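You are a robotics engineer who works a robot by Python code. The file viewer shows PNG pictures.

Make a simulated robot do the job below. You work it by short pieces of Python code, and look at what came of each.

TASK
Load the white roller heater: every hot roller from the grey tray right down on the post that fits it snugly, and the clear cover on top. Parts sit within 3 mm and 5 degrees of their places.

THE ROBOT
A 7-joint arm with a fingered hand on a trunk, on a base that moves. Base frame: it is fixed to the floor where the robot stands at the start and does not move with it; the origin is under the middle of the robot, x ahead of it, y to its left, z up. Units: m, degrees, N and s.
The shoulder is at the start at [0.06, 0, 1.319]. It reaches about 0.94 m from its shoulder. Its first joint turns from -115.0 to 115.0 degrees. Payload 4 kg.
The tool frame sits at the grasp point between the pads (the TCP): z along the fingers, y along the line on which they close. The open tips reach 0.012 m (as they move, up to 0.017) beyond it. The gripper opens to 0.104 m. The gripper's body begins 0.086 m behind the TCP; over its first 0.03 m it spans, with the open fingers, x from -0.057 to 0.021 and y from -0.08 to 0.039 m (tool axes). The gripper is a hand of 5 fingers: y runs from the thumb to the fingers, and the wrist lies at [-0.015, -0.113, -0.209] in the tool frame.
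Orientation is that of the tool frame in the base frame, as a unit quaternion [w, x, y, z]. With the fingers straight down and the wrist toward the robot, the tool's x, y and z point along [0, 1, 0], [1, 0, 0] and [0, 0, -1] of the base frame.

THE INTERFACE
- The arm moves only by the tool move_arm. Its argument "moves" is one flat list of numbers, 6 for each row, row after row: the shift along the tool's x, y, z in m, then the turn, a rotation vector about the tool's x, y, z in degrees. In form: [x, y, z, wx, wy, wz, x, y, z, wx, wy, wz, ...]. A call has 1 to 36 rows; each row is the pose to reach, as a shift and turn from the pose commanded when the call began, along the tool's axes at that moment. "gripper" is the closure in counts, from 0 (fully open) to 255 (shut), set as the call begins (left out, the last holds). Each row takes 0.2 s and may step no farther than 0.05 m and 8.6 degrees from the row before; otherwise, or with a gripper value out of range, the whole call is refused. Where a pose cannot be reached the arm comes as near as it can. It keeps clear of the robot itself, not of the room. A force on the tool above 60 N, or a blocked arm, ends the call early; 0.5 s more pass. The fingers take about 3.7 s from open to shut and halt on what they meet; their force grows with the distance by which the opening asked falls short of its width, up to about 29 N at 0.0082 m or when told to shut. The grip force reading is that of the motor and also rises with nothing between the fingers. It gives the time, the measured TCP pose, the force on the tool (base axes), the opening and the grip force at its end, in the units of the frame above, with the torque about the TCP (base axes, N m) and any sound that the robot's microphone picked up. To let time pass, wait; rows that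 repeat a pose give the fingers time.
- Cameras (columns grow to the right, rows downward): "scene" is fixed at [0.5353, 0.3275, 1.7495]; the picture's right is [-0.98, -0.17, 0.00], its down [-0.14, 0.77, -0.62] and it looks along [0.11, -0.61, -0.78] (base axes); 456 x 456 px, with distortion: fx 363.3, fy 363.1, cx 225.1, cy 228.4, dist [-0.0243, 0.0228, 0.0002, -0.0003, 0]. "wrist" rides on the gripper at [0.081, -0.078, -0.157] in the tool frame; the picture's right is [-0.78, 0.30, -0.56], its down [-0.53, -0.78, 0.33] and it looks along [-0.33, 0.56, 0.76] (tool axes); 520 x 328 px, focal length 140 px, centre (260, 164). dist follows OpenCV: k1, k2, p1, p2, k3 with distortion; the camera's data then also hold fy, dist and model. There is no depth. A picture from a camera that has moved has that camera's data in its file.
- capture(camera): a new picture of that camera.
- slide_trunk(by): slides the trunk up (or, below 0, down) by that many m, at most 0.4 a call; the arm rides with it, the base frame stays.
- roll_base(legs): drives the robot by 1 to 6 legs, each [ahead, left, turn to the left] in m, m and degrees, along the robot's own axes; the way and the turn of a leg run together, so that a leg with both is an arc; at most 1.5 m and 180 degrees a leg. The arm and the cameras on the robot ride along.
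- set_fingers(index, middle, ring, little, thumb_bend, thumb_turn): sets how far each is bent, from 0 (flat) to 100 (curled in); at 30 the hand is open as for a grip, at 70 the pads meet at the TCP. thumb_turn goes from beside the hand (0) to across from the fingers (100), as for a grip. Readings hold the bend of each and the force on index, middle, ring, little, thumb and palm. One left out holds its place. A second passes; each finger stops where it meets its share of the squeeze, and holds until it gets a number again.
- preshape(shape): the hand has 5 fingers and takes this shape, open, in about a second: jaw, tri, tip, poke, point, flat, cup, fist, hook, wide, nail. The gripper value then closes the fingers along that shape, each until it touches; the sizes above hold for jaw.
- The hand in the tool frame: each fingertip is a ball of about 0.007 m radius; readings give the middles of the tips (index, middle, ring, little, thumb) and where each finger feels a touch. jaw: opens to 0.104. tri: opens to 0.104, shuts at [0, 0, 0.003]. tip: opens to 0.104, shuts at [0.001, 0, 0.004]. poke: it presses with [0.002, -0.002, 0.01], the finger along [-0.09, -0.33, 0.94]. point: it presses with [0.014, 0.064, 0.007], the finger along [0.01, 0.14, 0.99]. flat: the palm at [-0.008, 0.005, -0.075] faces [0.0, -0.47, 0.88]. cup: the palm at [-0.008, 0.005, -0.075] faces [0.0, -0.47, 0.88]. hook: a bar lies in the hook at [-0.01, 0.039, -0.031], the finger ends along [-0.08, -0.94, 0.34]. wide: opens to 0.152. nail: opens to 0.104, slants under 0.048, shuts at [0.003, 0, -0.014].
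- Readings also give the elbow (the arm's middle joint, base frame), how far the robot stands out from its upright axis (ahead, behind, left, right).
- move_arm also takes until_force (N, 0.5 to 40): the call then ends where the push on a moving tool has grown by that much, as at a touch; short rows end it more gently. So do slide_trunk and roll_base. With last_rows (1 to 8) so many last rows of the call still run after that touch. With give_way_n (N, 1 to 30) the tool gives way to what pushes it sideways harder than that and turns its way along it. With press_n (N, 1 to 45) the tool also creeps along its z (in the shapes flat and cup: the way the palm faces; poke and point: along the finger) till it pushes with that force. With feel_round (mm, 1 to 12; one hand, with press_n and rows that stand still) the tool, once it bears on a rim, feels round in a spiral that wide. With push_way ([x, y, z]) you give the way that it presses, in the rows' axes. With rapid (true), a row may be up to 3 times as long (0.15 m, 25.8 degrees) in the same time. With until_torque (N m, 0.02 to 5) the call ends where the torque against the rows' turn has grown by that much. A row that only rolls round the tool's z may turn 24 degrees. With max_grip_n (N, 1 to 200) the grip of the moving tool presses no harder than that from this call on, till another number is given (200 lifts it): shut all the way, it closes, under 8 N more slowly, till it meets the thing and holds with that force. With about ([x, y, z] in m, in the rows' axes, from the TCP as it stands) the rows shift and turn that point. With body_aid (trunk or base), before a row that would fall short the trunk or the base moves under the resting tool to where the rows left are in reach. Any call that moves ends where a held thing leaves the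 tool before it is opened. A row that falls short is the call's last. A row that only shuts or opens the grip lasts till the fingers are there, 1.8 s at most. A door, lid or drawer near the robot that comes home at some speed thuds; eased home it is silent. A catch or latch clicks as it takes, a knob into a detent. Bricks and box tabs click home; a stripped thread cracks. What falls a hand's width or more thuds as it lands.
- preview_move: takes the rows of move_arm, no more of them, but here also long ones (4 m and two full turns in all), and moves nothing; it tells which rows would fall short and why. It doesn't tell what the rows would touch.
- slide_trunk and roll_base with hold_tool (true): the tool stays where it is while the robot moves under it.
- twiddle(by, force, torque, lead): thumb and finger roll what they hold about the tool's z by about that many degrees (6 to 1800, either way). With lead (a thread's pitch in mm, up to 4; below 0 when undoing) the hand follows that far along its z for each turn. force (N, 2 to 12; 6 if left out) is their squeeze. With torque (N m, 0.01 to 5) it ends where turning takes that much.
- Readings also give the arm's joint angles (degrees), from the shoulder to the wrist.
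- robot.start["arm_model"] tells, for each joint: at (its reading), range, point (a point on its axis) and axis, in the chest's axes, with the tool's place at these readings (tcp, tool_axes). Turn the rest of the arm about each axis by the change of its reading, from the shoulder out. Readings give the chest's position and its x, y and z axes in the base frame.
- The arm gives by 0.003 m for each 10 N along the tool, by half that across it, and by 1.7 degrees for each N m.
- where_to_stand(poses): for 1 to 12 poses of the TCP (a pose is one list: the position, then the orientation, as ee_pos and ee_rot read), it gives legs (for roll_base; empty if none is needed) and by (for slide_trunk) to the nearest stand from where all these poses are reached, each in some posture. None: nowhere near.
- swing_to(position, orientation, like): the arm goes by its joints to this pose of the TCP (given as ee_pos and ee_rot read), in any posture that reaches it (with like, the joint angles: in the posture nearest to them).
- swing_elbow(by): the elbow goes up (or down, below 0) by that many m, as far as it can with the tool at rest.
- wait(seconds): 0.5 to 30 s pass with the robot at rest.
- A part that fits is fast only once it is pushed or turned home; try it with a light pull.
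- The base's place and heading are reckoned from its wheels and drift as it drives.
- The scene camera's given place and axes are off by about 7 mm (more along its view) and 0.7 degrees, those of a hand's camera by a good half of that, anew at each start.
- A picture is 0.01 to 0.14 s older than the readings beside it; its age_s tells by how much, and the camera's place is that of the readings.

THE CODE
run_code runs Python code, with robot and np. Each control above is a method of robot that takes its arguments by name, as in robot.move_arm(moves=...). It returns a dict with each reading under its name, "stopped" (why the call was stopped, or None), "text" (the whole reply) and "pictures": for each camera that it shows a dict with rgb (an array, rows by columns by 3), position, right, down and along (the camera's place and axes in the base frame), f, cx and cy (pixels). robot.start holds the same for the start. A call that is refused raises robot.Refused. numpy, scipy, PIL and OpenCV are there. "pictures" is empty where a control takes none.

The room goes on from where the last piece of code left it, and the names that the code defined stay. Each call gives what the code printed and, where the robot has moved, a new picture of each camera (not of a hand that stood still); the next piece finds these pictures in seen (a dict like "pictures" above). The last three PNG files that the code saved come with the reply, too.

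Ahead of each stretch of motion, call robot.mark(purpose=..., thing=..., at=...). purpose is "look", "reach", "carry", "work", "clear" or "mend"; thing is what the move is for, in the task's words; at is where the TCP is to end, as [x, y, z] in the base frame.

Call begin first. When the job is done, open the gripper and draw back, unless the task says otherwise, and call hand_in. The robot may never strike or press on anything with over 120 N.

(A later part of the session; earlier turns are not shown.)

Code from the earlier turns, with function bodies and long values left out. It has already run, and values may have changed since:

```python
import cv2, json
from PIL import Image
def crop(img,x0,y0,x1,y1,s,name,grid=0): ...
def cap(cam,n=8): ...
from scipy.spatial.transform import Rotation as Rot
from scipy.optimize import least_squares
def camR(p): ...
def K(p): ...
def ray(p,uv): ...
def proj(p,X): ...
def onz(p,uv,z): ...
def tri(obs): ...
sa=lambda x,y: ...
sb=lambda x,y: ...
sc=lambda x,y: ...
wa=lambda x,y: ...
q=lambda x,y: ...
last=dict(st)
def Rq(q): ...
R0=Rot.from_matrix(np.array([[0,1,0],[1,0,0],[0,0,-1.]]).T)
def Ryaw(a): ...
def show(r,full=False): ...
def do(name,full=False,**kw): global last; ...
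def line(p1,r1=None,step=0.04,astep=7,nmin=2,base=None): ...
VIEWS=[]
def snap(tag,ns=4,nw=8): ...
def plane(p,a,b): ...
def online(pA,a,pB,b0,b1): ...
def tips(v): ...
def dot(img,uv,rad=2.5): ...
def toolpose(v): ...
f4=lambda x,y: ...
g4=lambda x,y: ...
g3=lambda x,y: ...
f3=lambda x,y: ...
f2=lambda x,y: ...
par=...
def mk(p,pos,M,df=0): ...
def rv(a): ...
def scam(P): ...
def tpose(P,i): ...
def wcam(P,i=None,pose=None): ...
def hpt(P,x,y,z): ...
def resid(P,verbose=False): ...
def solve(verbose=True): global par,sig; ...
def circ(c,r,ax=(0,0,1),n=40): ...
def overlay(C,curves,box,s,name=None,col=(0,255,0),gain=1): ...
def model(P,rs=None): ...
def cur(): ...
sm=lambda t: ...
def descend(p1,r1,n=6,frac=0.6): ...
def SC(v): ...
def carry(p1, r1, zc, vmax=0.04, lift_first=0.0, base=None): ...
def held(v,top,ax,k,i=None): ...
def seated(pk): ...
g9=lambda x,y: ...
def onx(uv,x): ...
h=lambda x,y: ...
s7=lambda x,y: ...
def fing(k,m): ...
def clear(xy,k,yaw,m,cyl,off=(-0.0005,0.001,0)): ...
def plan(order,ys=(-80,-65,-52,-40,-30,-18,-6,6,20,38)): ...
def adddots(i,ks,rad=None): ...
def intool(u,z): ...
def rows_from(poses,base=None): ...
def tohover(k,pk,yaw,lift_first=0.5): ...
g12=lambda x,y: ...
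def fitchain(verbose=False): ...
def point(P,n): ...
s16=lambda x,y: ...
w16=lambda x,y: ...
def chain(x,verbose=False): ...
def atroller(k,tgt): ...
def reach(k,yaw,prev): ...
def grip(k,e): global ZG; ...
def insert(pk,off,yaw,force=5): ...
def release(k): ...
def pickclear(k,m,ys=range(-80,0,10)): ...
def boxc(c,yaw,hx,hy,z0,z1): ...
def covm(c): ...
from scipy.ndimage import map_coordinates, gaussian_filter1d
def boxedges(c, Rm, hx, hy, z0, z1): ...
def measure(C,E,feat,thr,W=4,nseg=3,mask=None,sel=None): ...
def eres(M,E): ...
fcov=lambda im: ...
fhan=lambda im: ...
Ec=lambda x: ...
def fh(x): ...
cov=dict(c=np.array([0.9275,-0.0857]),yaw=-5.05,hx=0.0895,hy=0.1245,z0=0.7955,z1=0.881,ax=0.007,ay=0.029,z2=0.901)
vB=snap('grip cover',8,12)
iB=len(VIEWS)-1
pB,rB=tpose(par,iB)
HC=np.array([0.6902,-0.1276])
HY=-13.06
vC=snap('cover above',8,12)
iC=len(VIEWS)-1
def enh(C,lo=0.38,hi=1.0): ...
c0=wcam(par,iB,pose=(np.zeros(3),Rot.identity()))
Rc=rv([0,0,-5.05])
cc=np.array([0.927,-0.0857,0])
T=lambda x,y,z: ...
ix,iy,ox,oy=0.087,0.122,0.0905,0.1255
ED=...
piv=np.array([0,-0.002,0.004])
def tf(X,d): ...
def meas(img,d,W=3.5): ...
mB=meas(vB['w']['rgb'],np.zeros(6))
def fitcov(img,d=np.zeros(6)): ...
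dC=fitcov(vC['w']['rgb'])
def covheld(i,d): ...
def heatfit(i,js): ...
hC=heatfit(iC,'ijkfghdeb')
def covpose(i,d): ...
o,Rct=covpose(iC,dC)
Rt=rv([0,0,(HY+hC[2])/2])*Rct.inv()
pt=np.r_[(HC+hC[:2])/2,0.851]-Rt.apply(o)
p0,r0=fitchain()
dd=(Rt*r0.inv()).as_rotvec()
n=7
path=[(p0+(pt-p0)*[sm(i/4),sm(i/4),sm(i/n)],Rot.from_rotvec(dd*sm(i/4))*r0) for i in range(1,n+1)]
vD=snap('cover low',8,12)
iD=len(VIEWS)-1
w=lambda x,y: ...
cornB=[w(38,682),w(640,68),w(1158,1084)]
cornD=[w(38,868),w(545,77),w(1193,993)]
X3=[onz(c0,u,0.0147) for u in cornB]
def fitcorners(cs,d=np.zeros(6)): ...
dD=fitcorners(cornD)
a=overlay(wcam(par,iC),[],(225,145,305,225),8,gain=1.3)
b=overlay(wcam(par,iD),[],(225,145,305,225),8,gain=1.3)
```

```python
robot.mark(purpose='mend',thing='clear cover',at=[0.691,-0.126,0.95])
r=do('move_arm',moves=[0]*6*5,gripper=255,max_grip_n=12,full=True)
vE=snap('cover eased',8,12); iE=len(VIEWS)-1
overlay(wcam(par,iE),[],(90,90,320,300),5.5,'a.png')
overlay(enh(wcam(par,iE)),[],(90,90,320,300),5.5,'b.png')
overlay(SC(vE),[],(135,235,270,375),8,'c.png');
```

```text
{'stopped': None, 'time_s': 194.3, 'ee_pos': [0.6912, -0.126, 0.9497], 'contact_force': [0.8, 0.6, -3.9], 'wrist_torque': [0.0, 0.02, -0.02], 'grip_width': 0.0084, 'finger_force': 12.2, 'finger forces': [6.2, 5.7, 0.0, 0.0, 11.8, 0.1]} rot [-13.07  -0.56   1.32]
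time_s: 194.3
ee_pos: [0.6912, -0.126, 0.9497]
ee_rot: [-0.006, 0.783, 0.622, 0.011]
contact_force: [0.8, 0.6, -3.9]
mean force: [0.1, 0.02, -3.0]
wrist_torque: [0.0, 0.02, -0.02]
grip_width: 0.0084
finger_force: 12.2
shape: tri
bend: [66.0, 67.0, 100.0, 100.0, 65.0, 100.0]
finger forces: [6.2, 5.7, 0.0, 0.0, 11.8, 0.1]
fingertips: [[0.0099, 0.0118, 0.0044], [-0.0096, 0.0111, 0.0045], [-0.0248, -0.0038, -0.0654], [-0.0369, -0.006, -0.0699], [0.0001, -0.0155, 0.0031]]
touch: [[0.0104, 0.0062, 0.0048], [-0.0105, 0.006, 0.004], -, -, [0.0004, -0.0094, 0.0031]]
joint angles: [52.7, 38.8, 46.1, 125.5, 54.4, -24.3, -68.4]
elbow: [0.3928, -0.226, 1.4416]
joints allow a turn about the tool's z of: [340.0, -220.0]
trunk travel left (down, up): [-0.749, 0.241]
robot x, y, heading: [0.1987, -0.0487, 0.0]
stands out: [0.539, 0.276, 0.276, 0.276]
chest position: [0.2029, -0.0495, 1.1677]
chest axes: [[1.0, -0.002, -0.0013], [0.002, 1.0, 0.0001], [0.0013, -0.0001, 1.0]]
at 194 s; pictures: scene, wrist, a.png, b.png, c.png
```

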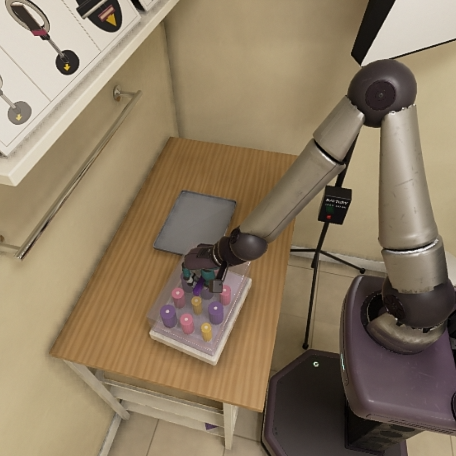

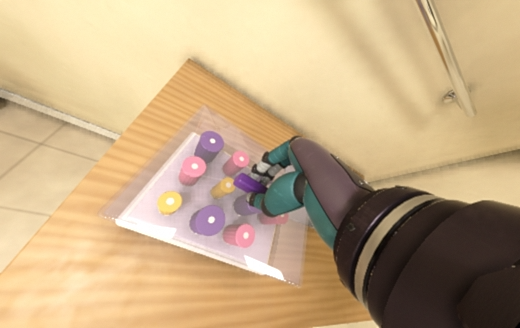

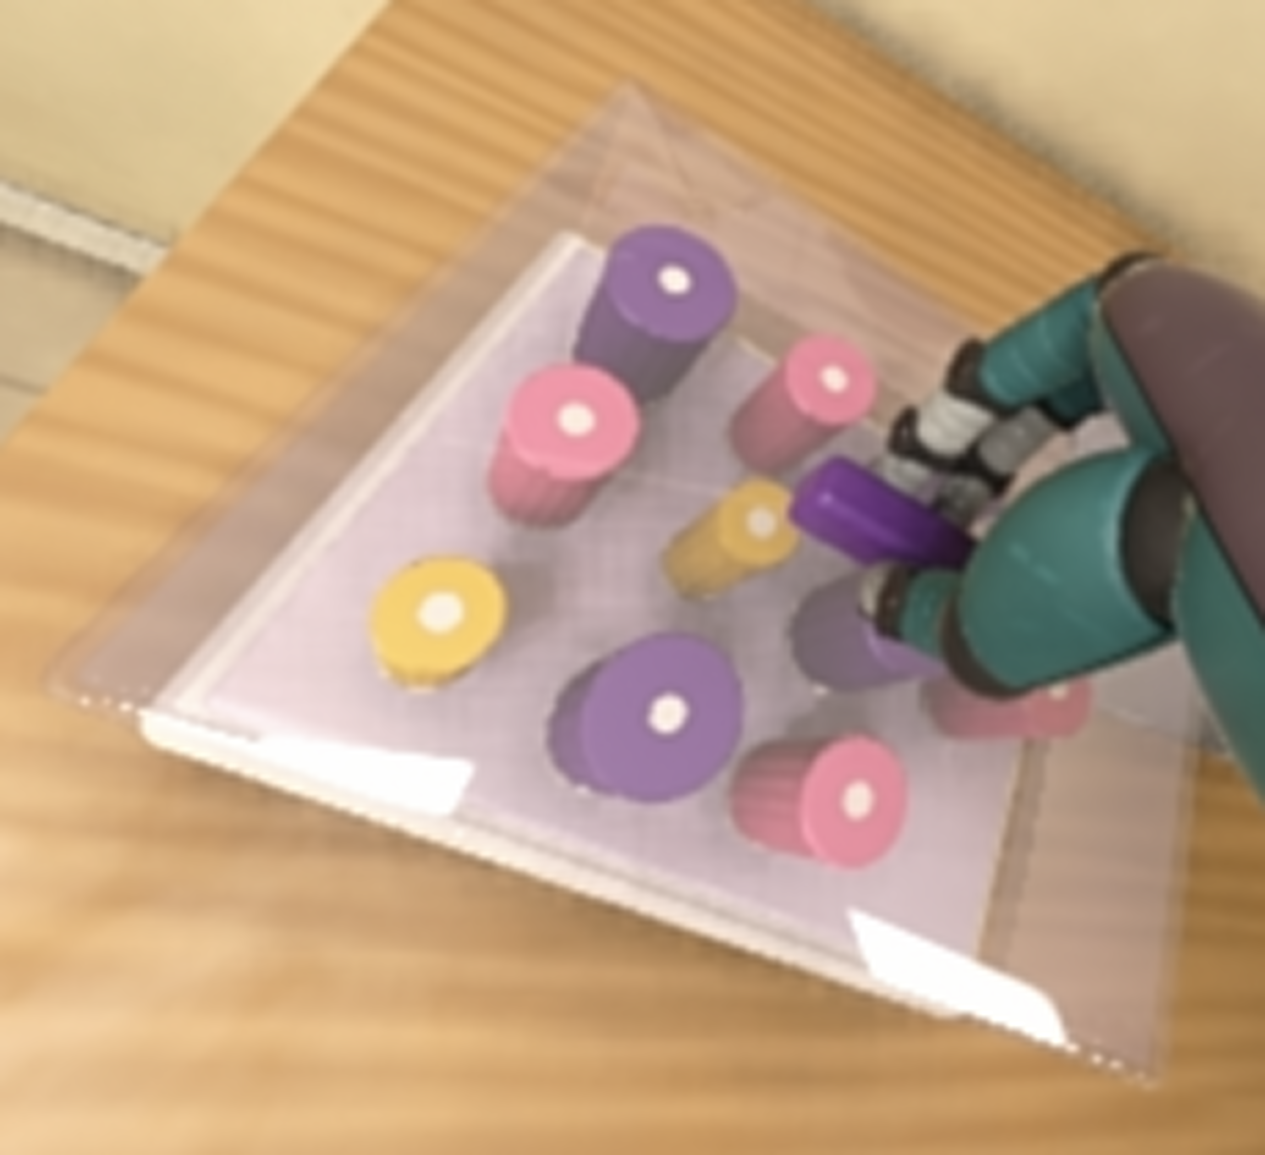

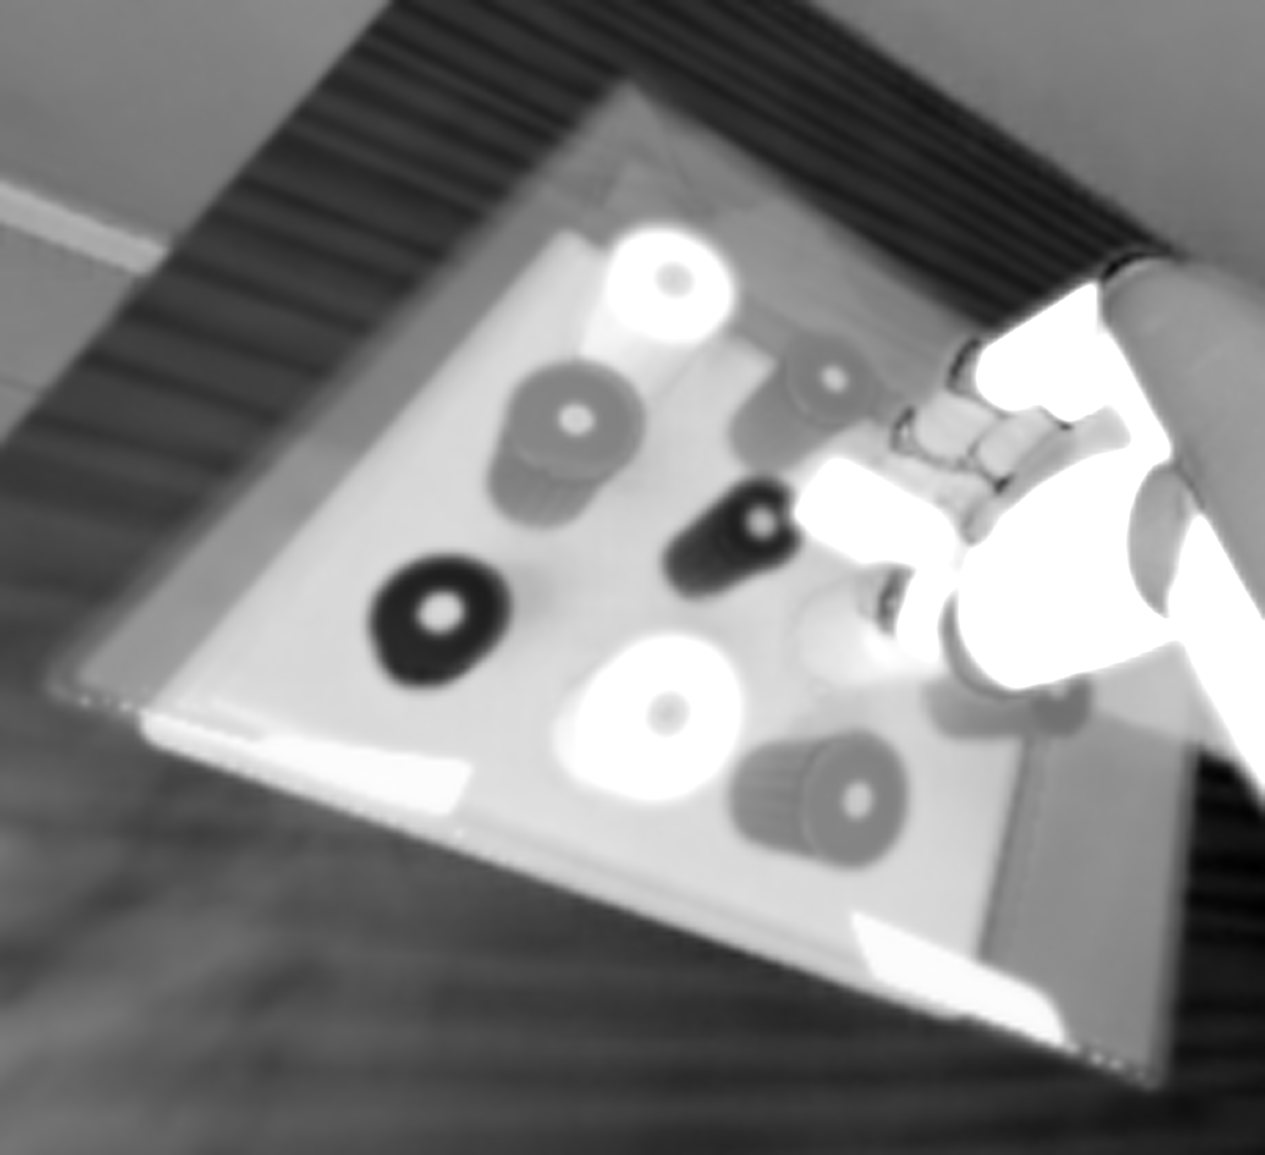

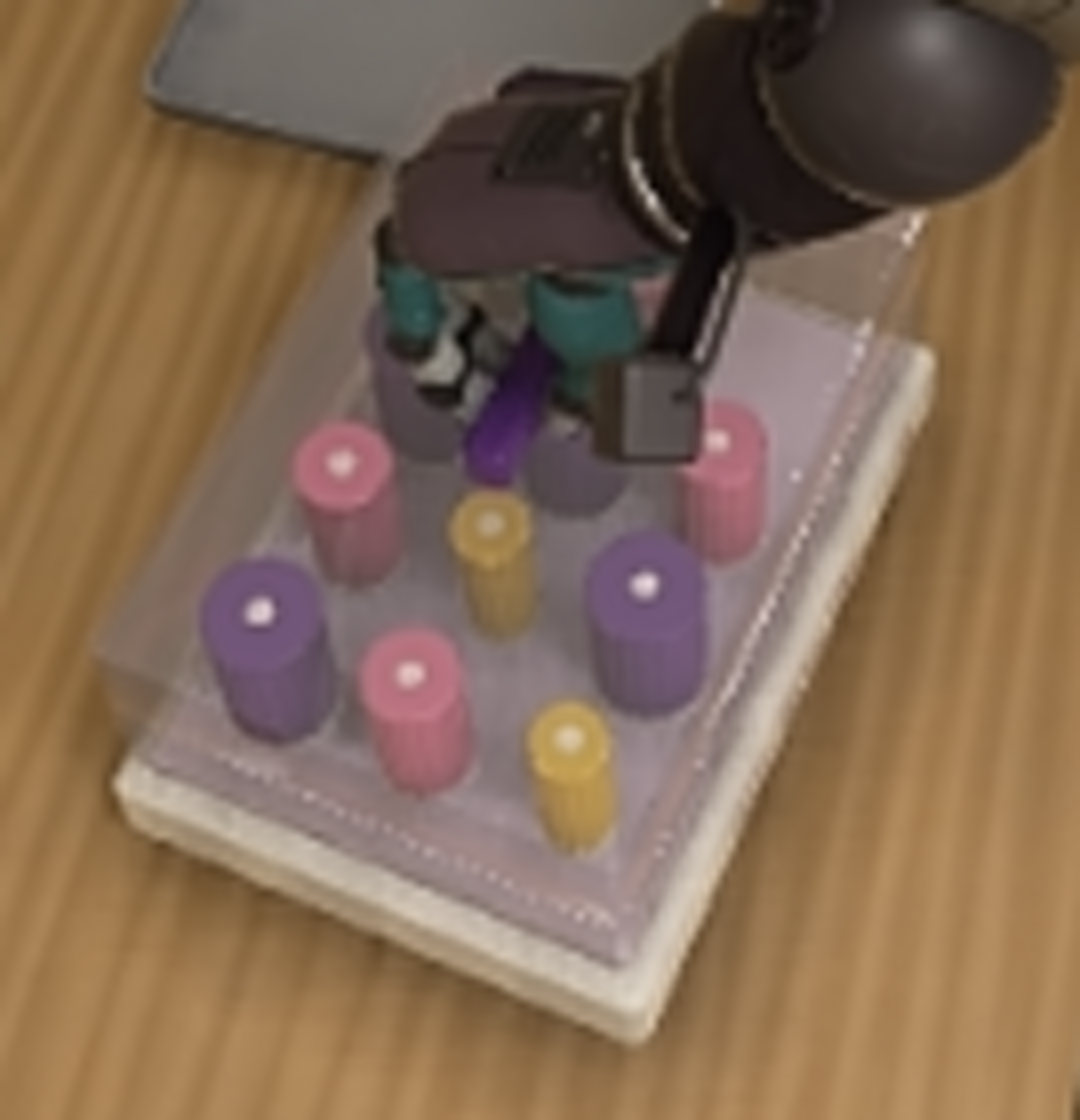

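```python
hE=heatfit(iE,'ijkghe')
d1=fitcorners([w(40,686),w(628,76),w(1163,1088)]); covpose(iE,d1)
ED=[('Lt',T(-ix,iy-.0008,.878),T(ix,iy-.0008,.878),1,[0,1,0],[(.03,.12),(.12,.25)]),
('Lo',T(-ox,.1235,.880),T(ox,.1235,.880),1,[0,1,0],[(.05,.2),(.2,.4),(.4,.7)]),
('Ft',T(.088,oy,.880),T(.088,-oy,.880),1,[1,0,0],[(.05,.15),(.15,.3),(.3,.42)]),
('Lb',T(-ix,iy,.7955),T(ix,iy,.7955),-1,[0,1,0],[]),
('Rt',T(-ox,-.124,.880),T(ox,-.124,.880),1,[0,-1,0],[(.05,.15),(.15,.3)]),
('Rb',T(-ix,-iy-.002,.7955),T(ix,-iy-.002,.7955),-1,[0,-1,0],[(.1,.25),(.25,.42)]),
('Nt',T(-ox,oy,.880),T(-ox,-oy,.880),1,[-1,0,0],[(.015,.05),(.86,.97)])]
_meas=meas
meas=lambda img,d:_meas(img,d,2.0)
mB=meas(vB['w']['rgb'],np.zeros(6)); print([(ED[m[0]][0],round(m[4],1)) for m in mB])
d2=fitcov(vE['w']['rgb'],d1); covpose(iE,d2)
def rect(C,h,z,s=4.5,gain=None):
    xs=np.arange(0.115,-0.115,-0.001/s); ys=np.arange(0.15,-0.15,-0.001/s); X,Y=np.meshgrid(xs,ys,indexing='ij')
    P=rv([0,0,h[2]]).apply(np.c_[X.ravel(),Y.ravel(),0*X.ravel()])+[h[0],h[1],z]; uv=(proj(C,P)-0.5).astype(np.float32).reshape(*X.shape,2)
    im=cv2.remap(C['rgb'].astype(np.float32),uv[...,0],uv[...,1],cv2.INTER_CUBIC)
    if gain: im=(im-gain[0])*gain[1]
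    im=im.clip(0,255).astype(np.uint8)
    for x in(-.0854,.0854):
        for y in np.arange(-.12,.121,.02): cv2.circle(im,(int((0.15-y)*1e3*s),int((0.115-x)*1e3*s)),1,(0,160,0),-1)
    for y in(-.12,.12):
        for x in np.arange(-.08,.081,.02): cv2.circle(im,(int((0.15-y)*1e3*s),int((0.115-x)*1e3*s)),1,(0,160,0),-1)
    return im
Image.fromarray(rect(wcam(par,iE),hE,0.8505,gain=(130,2.2))).save('a.png')
Image.fromarray(rect(SC(vE),[0.6904,-0.1274,-13.14],0.8505,gain=(70,2.2))).save('b.png')
Image.fromarray(rect(wcam(par,iB),[0.927,-0.0857,-5.05],0.796,gain=(110,2.2))).save('c.png')
```

```text
heater seen from view 45 [  0.6898  -0.1273 -13.2309] 0.000254009137117828
[ 0.0017 -0.0006  0.0008 -0.665  -2.1552 -0.1464] [-0.1  0.1  0.5  0.   0.2 -0.1  0.9 -0.3  0.4]
cover bottom [ 0.6906 -0.127   0.8497] [-12.9644  -0.7051  -0.9835]
[('Lt', np.float64(0.0)), ('Lt', np.float64(0.0)), ('Lo', np.float64(-1.6)), ('Lo', np.float64(0.3)), ('Lo', np.float64(0.0)), ('Ft', np.float64(-1.2)), ('Ft', np.float64(-0.7)), ('Ft', np.float64(-0.7)), ('Rt', np.float64(0.2)), ('Rt', np.float64(0.2)), ('Rb', np.float64(0.3)), ('Rb', np.float64(0.4)), ('Nt', np.float64(-1.4)), ('Nt', np.float64(-0.1))]
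[('Lt', np.float64(0.2)), ('Lt', np.float64(0.1)), ('Lo', np.float64(0.2)), ('Lo', np.float64(-0.1)), ('Lo', np.float64(-0.1)), ('Ft', np.float64(0.0)), ('Ft', np.float64(-0.3)), ('Ft', np.float64(0.1)), ('Rt', np.float64(-0.5)), ('Rt', np.float64(-0.4)), ('Rb', np.float64(1.1)), ('Rb', np.float64(0.9)), ('Nt', np.float64(0.3)), ('Nt', np.float64(-0.2))]
d [ 0.0003 -0.0001  0.     -0.0664 -1.2946  0.067 ] +- [0.0004 0.0003 0.0003 0.422  0.4277 0.1843]
cover bottom [ 0.69   -0.1269  0.8504] [-13.1613  -0.3128  -0.0097]
at 194 s; pictures: a.png, b.png, c.png
```

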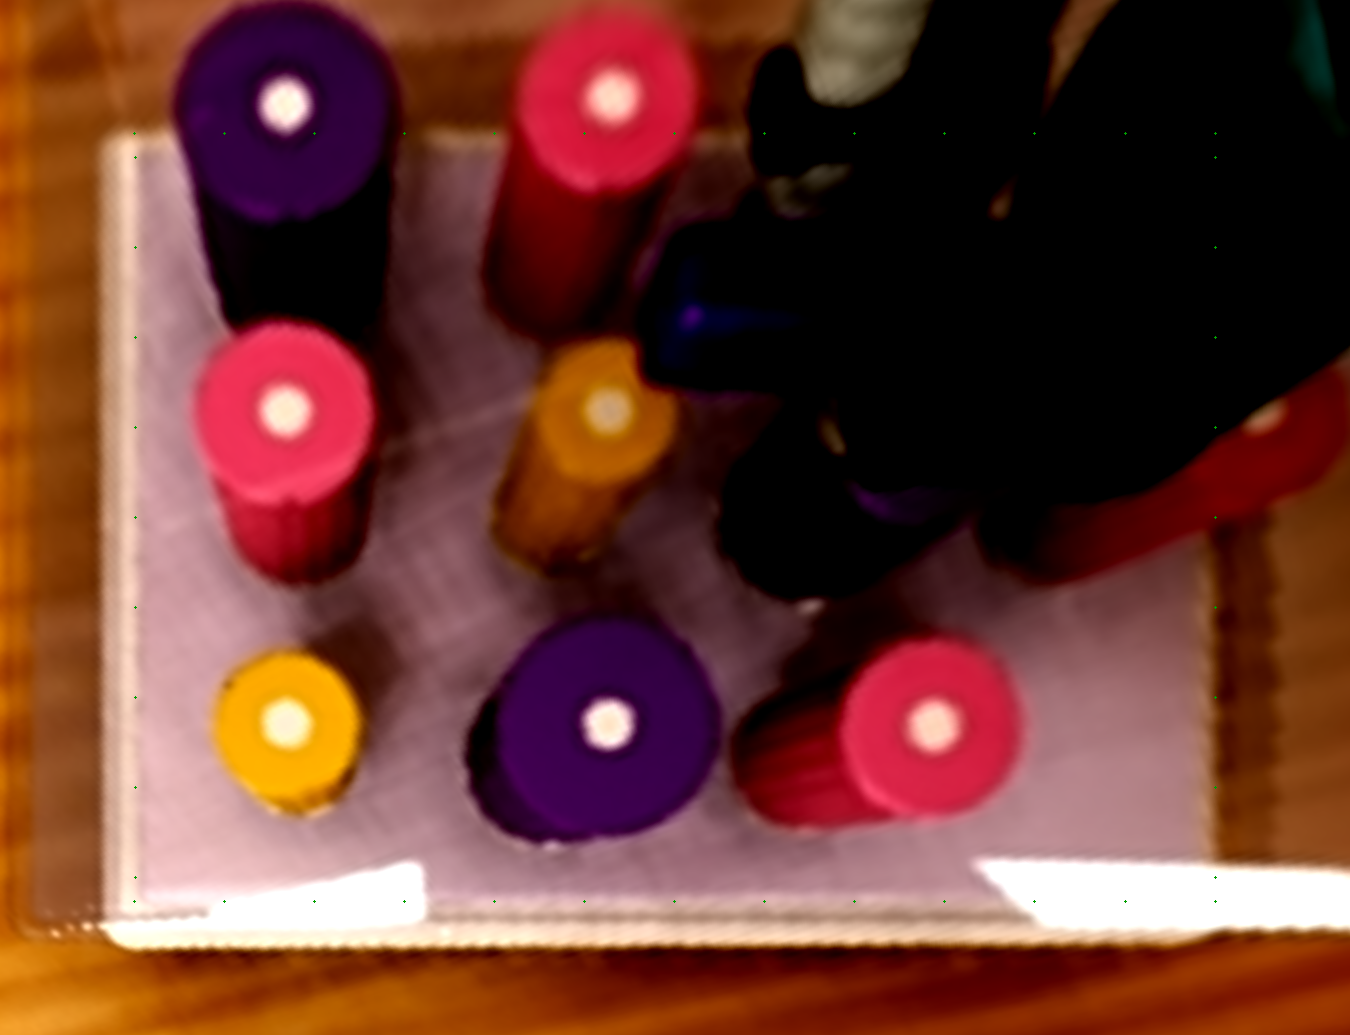

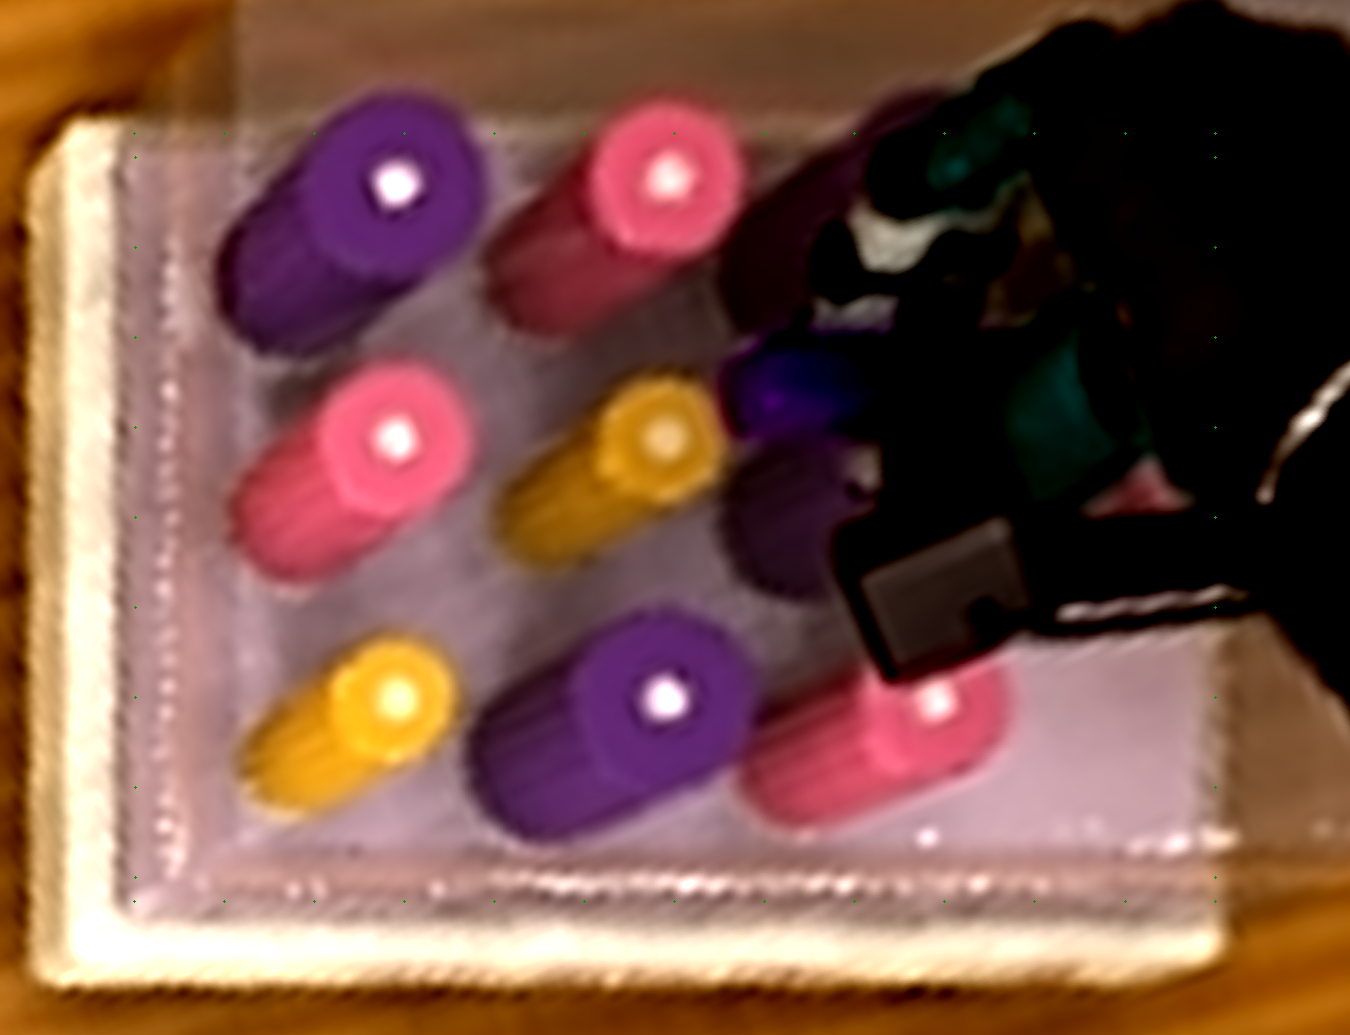

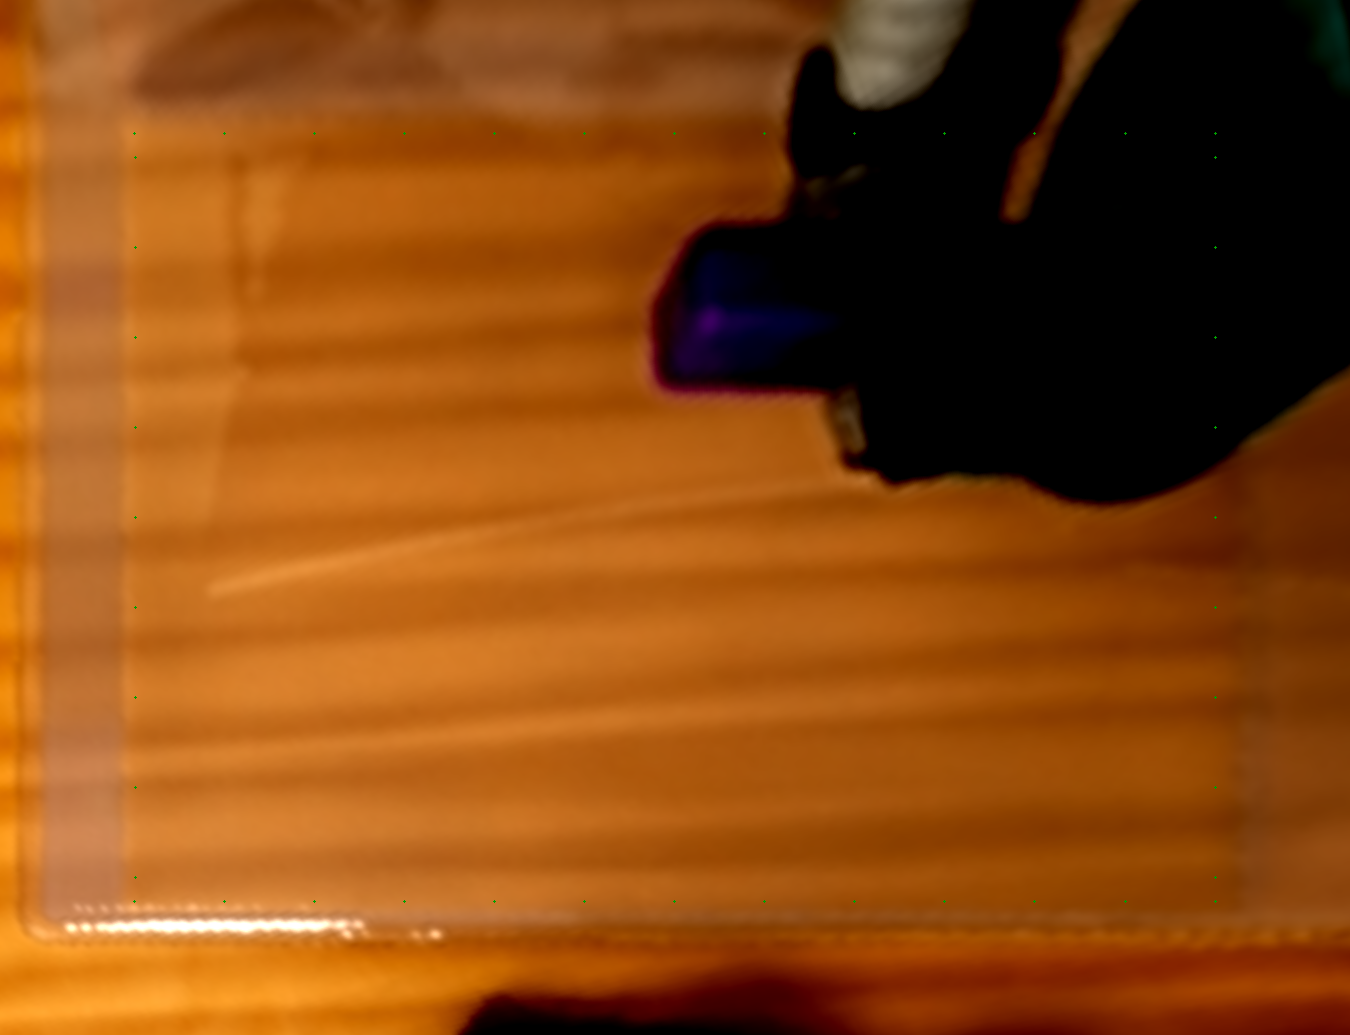

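```python
p0,r0=fitchain(); print(p0)
robot.mark(purpose='carry',thing='clear cover',at=[p0[0],p0[1],0.938])
path=[(p0+[-0.0003,-0.0005,-dz],r0) for dz in np.arange(0.003,0.0225,0.003)]
r=do('move_arm',moves=rows_from(path),until_force=6,full=True)
vF=snap('cover down',8,12); iF=len(VIEWS)-1; print(cur()[0],cur()[0][2]-pB[2])
hF=heatfit(iF,'ijkghe'); d3=fitcov(vF['w']['rgb'],d2); covpose(iF,d3)
Image.fromarray(rect(wcam(par,iF),hF,0.840,gain=(130,2.2))).save('a.png')
def covseat(z): 
    c=dict(cov); dz=z-cov['z0']; c.update(c=np.array([0.6902,-0.1274]),yaw=-13.17,z0=z,z1=cov['z1']+dz,z2=cov['z2']+dz); return covm(c)
overlay(SC(vF),[],(135,235,270,375),9,'b.png',gain=1.15)
overlay(wcam(par,iF),[],(90,90,320,300),5.5,'c.png');
```

```text
[ 0.6911 -0.1267  0.9504]
{'stopped': "stopped in row 7: the force on the tool changed by as much as was asked; the commanded pose now lies on the row's line, as far along as the tool got", 'time_s': 196.3, 'ee_pos': [0.6915, -0.1291, 0.9349], 'contact_force': [0.3, -0.6, 0.0], 'wrist_torque': [0.0, -0.06, 0.02], 'grip_width': 0.0086, 'finger_force': 11.8, 'finger forces': [6.0, 5.6, 0.1, 0.1, 11.8, 0.0]} rot [-13.07  -0.56   1.32]
time_s: 196.3
ee_pos: [0.6915, -0.1291, 0.9349]
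ee_rot: [-0.006, 0.783, 0.622, 0.011]
contact_force: [0.3, -0.6, 0.0]
wrist_torque: [0.0, -0.06, 0.02]
grip_width: 0.0086
finger_force: 11.8
shape: tri
bend: [66.0, 67.0, 100.0, 100.0, 65.0, 100.0]
finger forces: [6.0, 5.6, 0.1, 0.1, 11.8, 0.0]
fingertips: [[0.0096, 0.0104, 0.0052], [-0.0096, 0.0111, 0.0045], [-0.0248, -0.0038, -0.0654], [-0.0369, -0.006, -0.0699], [0.0001, -0.0155, 0.0031]]
touch: [[0.008, 0.0062, 0.0051], [-0.0098, 0.0054, 0.0037], -, -, [-0.0006, -0.0095, 0.0031]]
joint angles: [52.7, 42.2, 45.9, 125.3, 50.4, -26.6, -66.4]
elbow: [0.4058, -0.2374, 1.4286]
joints allow a turn about the tool's z of: [340.0, -220.0]
trunk travel left (down, up): [-0.749, 0.241]
robot x, y, heading: [0.1987, -0.0487, 0.0]
stands out: [0.539, 0.276, 0.276, 0.276]
chest position: [0.2027, -0.0495, 1.1676]
chest axes: [[1.0, -0.0019, -0.0012], [0.0019, 1.0, 0.0001], [0.0012, -0.0001, 1.0]]
stopped in row 7: the force on the tool changed by as much as was asked; the commanded pose now lies on the row's line, as far along as the tool got
[ 0.6914 -0.1282  0.9349] 0.04022051422819617
heater seen from view 46 [  0.6899  -0.1275 -13.2441] 0.0003093349777801648
[('Lt', np.float64(-0.2)), ('Lt', np.float64(-0.2)), ('Lo', np.float64(1.6)), ('Lo', np.float64(-0.3)), ('Lo', np.float64(-0.1)), ('Ft', np.float64(-0.2)), ('Ft', np.float64(0.0)), ('Ft', np.float64(0.2)), ('Rt', np.float64(0.1)), ('Rt', np.float64(0.6)), ('Rb', np.float64(-2.1)), ('Rb', np.float64(-2.2)), ('Nt', np.float64(-0.2)), ('Nt', np.float64(-0.0))]
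d [-0.0007  0.0001  0.0001  0.9253  0.5283 -0.4686] +- [0.0006 0.0003 0.0003 0.5866 0.6061 0.1692]
cover bottom [ 0.6896 -0.126   0.8356] [-12.6701   0.2786   1.9285]
at 196 s; pictures: scene, wrist, a.png, b.png, c.png
```

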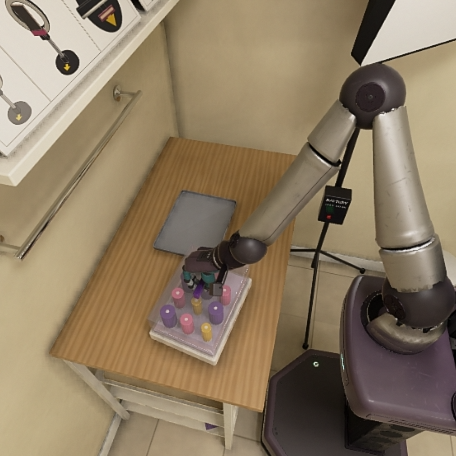

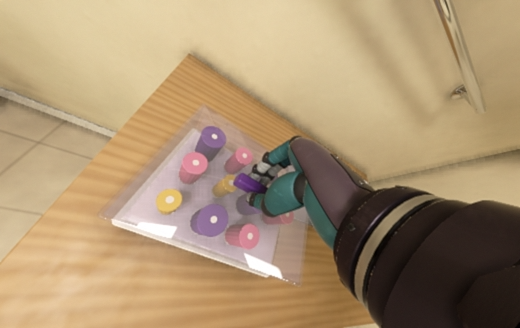

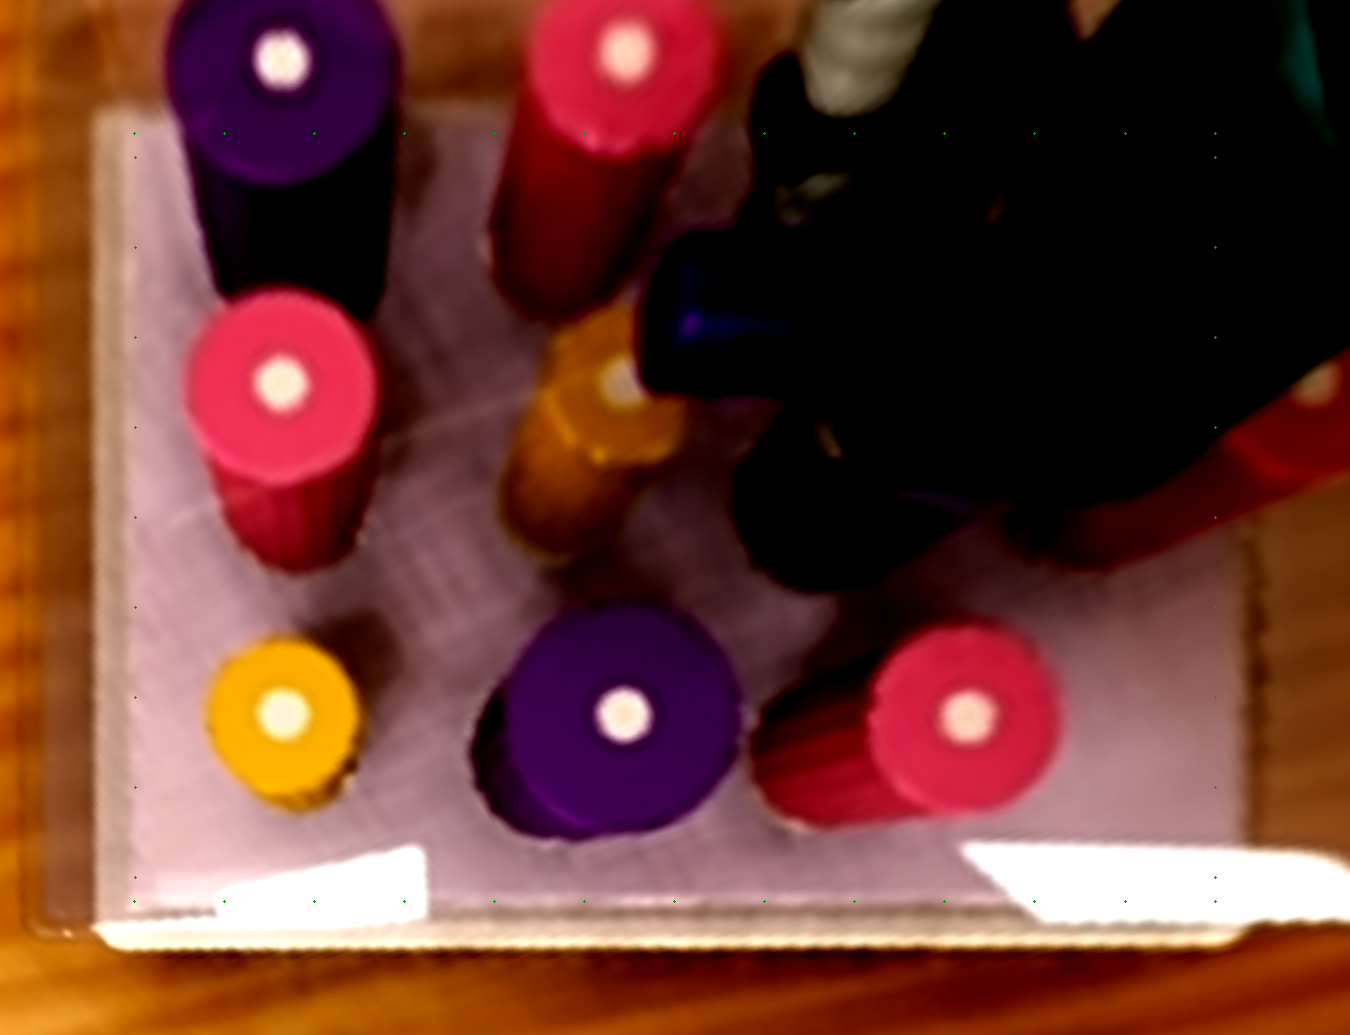

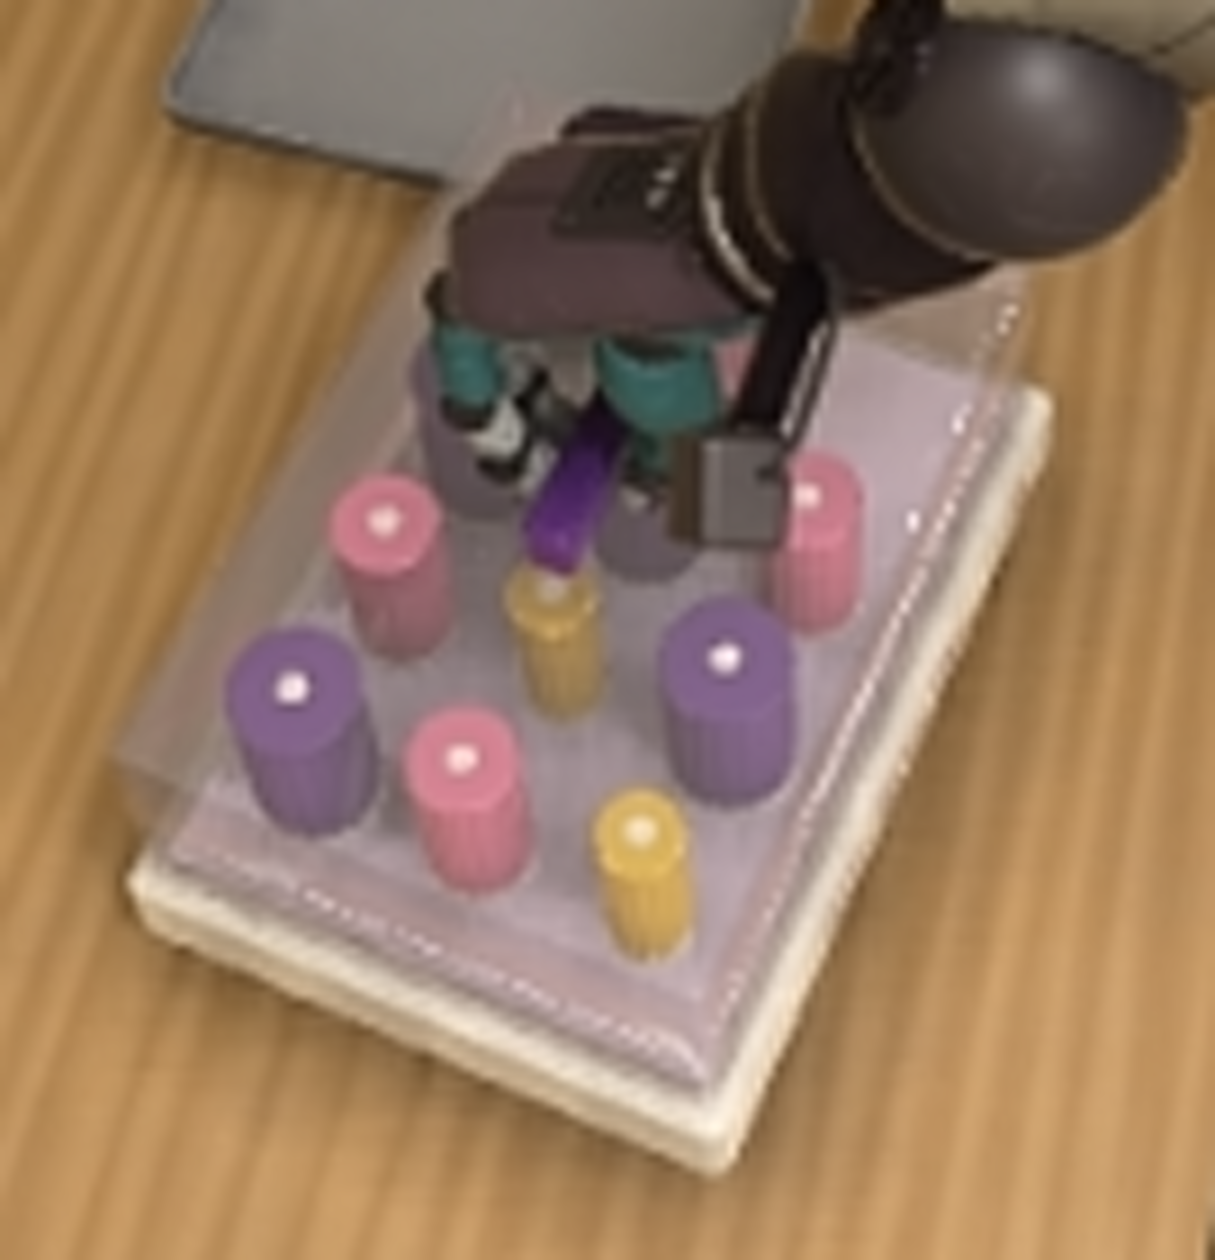

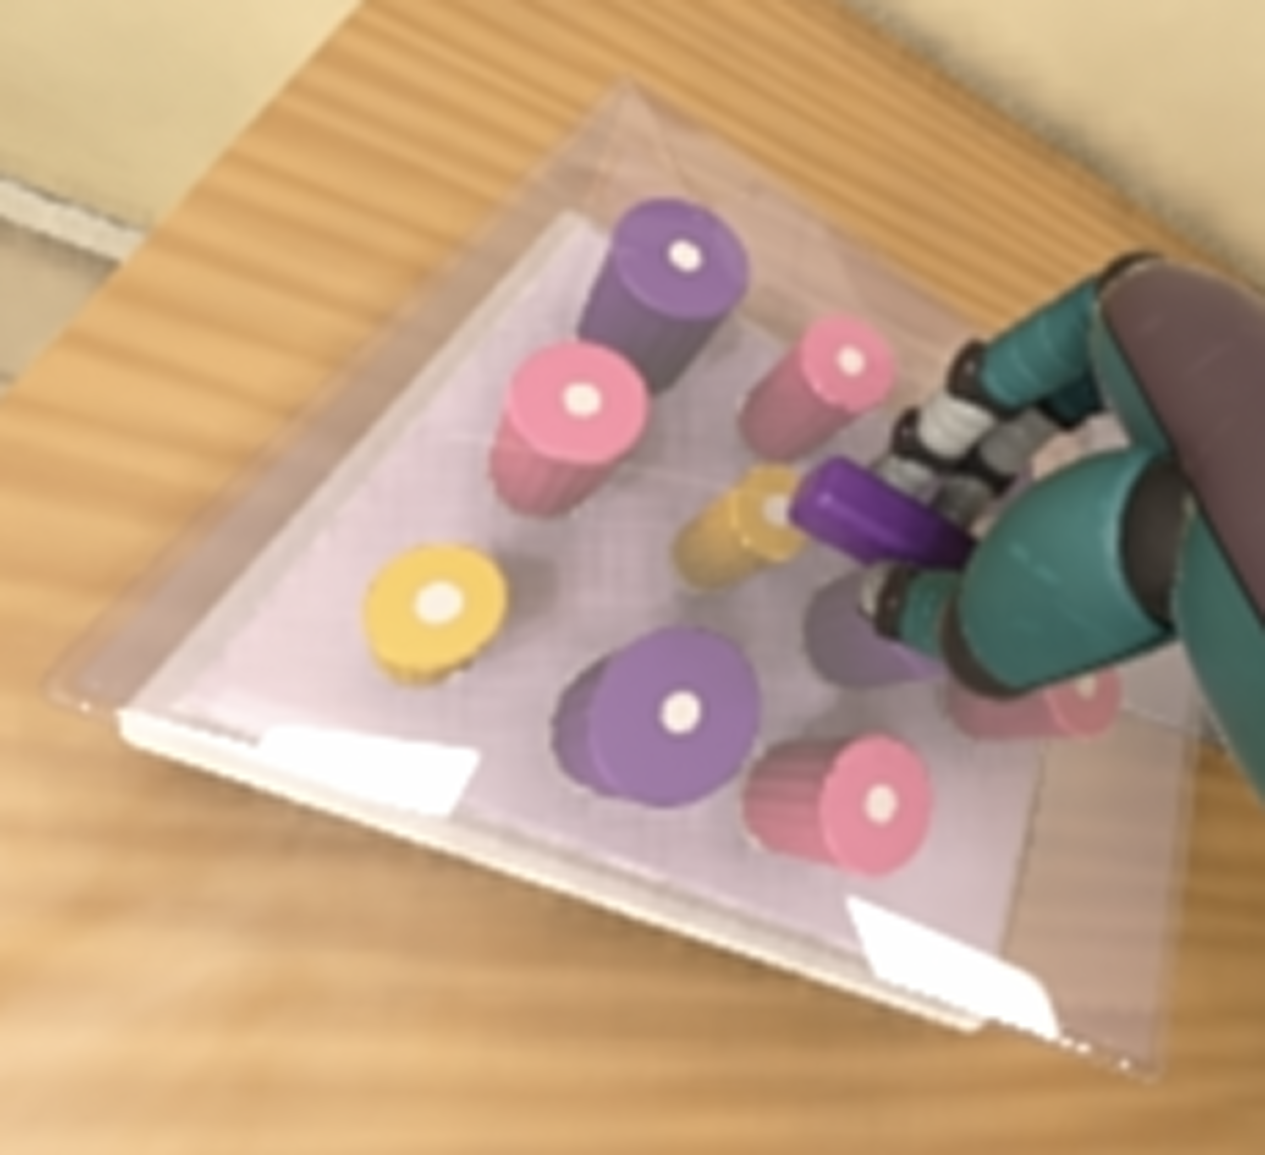

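```python
d4=fitcorners([w(38,692),w(625,72),w(1163,1082)]); covpose(iF,d4)
p,_=cur(); robot.mark(purpose='work',thing='clear cover',at=[p[0],p[1],0.934])
r=do('move_arm',moves=[0]*6*4,press_n=8,full=True)
vG=snap('cover pressed',4,6); print(cur()[0])
assert cur()[0][2]>0.9305
robot.mark(purpose='clear',thing='clear cover',at=[0.60,-0.20,1.05])
r=do('move_arm',moves=[0,0,-0.003,0,0,0]*3,gripper=190)
assert max(r['finger forces'])<0.5 and r['grip_width']>0.016
p0,r0=fitchain(); p1=np.array([0.60,-0.20,1.05]); n=9
path=[(p0+(p1-p0)*[sm((i-2.5)/6.5),sm((i-2.5)/6.5),sm(i/7)],r0) for i in range(1,n+1)]
r=do('move_arm',moves=rows_from(path),gripper=120,full=True)
vH=snap('end',16,16); iH=len(VIEWS)-1
overlay(SC(vH),[],(135,235,270,375),9,'a.png',gain=1.15)
overlay(wcam(par,iH),[],(90,30,300,230),5.5,'b.png');
overlay(enh(SC(vH)),covseat(0.8355),(135,235,270,375),8,'c.png');
```

```text
[ 0.0018 -0.0005  0.0005 -0.9408 -1.861  -0.5888] [-0.1  0.1  0.5  0.1  0.1 -0.2  0.9 -0.2  0.2]
cover bottom [ 0.6918 -0.1279  0.8353] [-12.5828  -1.0102  -0.8164]
{'stopped': None, 'time_s': 197.4, 'ee_pos': [0.6916, -0.1277, 0.9349], 'contact_force': [-0.6, -2.2, 6.2], 'wrist_torque': [0.03, -0.03, 0.0], 'grip_width': 0.0087, 'finger_force': 12.4, 'finger forces': [6.5, 6.0, 0.0, 0.0, 13.0, 0.0]} rot [-13.07  -0.72   1.3 ]
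time_s: 197.4
ee_pos: [0.6916, -0.1277, 0.9349]
ee_rot: [-0.005, 0.783, 0.622, 0.012]
contact_force: [-0.6, -2.2, 6.2]
mean force: [-0.54, -1.23, 2.52]
wrist_torque: [0.03, -0.03, 0.0]
grip_width: 0.0087
finger_force: 12.4
shape: tri
bend: [66.0, 67.0, 100.0, 100.0, 65.0, 100.0]
finger forces: [6.5, 6.0, 0.0, 0.0, 13.0, 0.0]
fingertips: [[0.0096, 0.0104, 0.0052], [-0.0096, 0.0111, 0.0045], [-0.0248, -0.0038, -0.0654], [-0.0369, -0.006, -0.0699], [-0.0011, -0.015, 0.0036]]
touch: [[0.0093, 0.0061, 0.0042], [-0.0105, 0.0061, 0.0035], -, -, [-0.0015, -0.0102, 0.0024]]
joint angles: [52.6, 42.5, 46.0, 125.3, 50.0, -27.0, -66.1]
elbow: [0.4039, -0.2375, 1.4294]
joints allow a turn about the tool's z of: [340.0, -220.0]
trunk travel left (down, up): [-0.749, 0.241]
robot x, y, heading: [0.1987, -0.0487, 0.0]
stands out: [0.539, 0.276, 0.276, 0.276]
chest position: [0.2031, -0.0485, 1.1686]
chest axes: [[1.0, -0.002, -0.0007], [0.002, 1.0, 0.0002], [0.0007, -0.0002, 1.0]]
[ 0.6911 -0.1274  0.935 ]
{'stopped': None, 'time_s': 198.5, 'ee_pos': [0.6902, -0.126, 0.9356], 'contact_force': [-0.2, 0.4, -0.3], 'wrist_torque': [-0.03, -0.02, -0.01], 'grip_width': 0.0255, 'finger_force': 0.0, 'finger forces': [0.0, 0.0, 0.1, 0.0, 0.1, 0.0]} rot [-13.07  -0.47   1.25]
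{'stopped': None, 'time_s': 201.7, 'ee_pos': [0.5993, -0.1987, 1.0485], 'contact_force': [0.3, 0.3, 0.4], 'wrist_torque': [0.0, 0.01, -0.03], 'grip_width': 0.0536, 'finger_force': 0.0, 'finger forces': [0.0, 0.0, 0.1, 0.1, 0.0, 0.1]} rot [-13.07  -0.63   1.23]
time_s: 201.7
ee_pos: [0.5993, -0.1987, 1.0485]
ee_rot: [-0.005, 0.783, 0.622, 0.011]
contact_force: [0.3, 0.3, 0.4]
wrist_torque: [0.0, 0.01, -0.03]
grip_width: 0.0536
finger_force: 0.0
shape: tri
bend: [49.0, 49.0, 95.0, 96.0, 49.0, 100.0]
finger forces: [0.0, 0.0, 0.1, 0.1, 0.0, 0.1]
fingertips: [[0.0092, 0.0337, 0.0039], [-0.0075, 0.0348, 0.0042], [-0.0256, -0.0074, -0.055], [-0.0372, -0.0079, -0.0619], [0.0001, -0.0351, 0.004]]
joint angles: [106.5, 22.5, 81.9, 133.1, 126.1, -11.8, -148.9]
elbow: [0.2209, -0.175, 1.4929]
joints allow a turn about the tool's z of: [350.0, -20.0]
trunk travel left (down, up): [-0.749, 0.241]
robot x, y, heading: [0.1987, -0.0487, 0.0]
stands out: [0.463, 0.276, 0.276, 0.276]
chest position: [0.2028, -0.0484, 1.1686]
chest axes: [[1.0, -0.002, -0.0005], [0.002, 1.0, 0.0001], [0.0005, -0.0001, 1.0]]
at 202 s; pictures: scene, wrist, a.png, b.png, c.png
```

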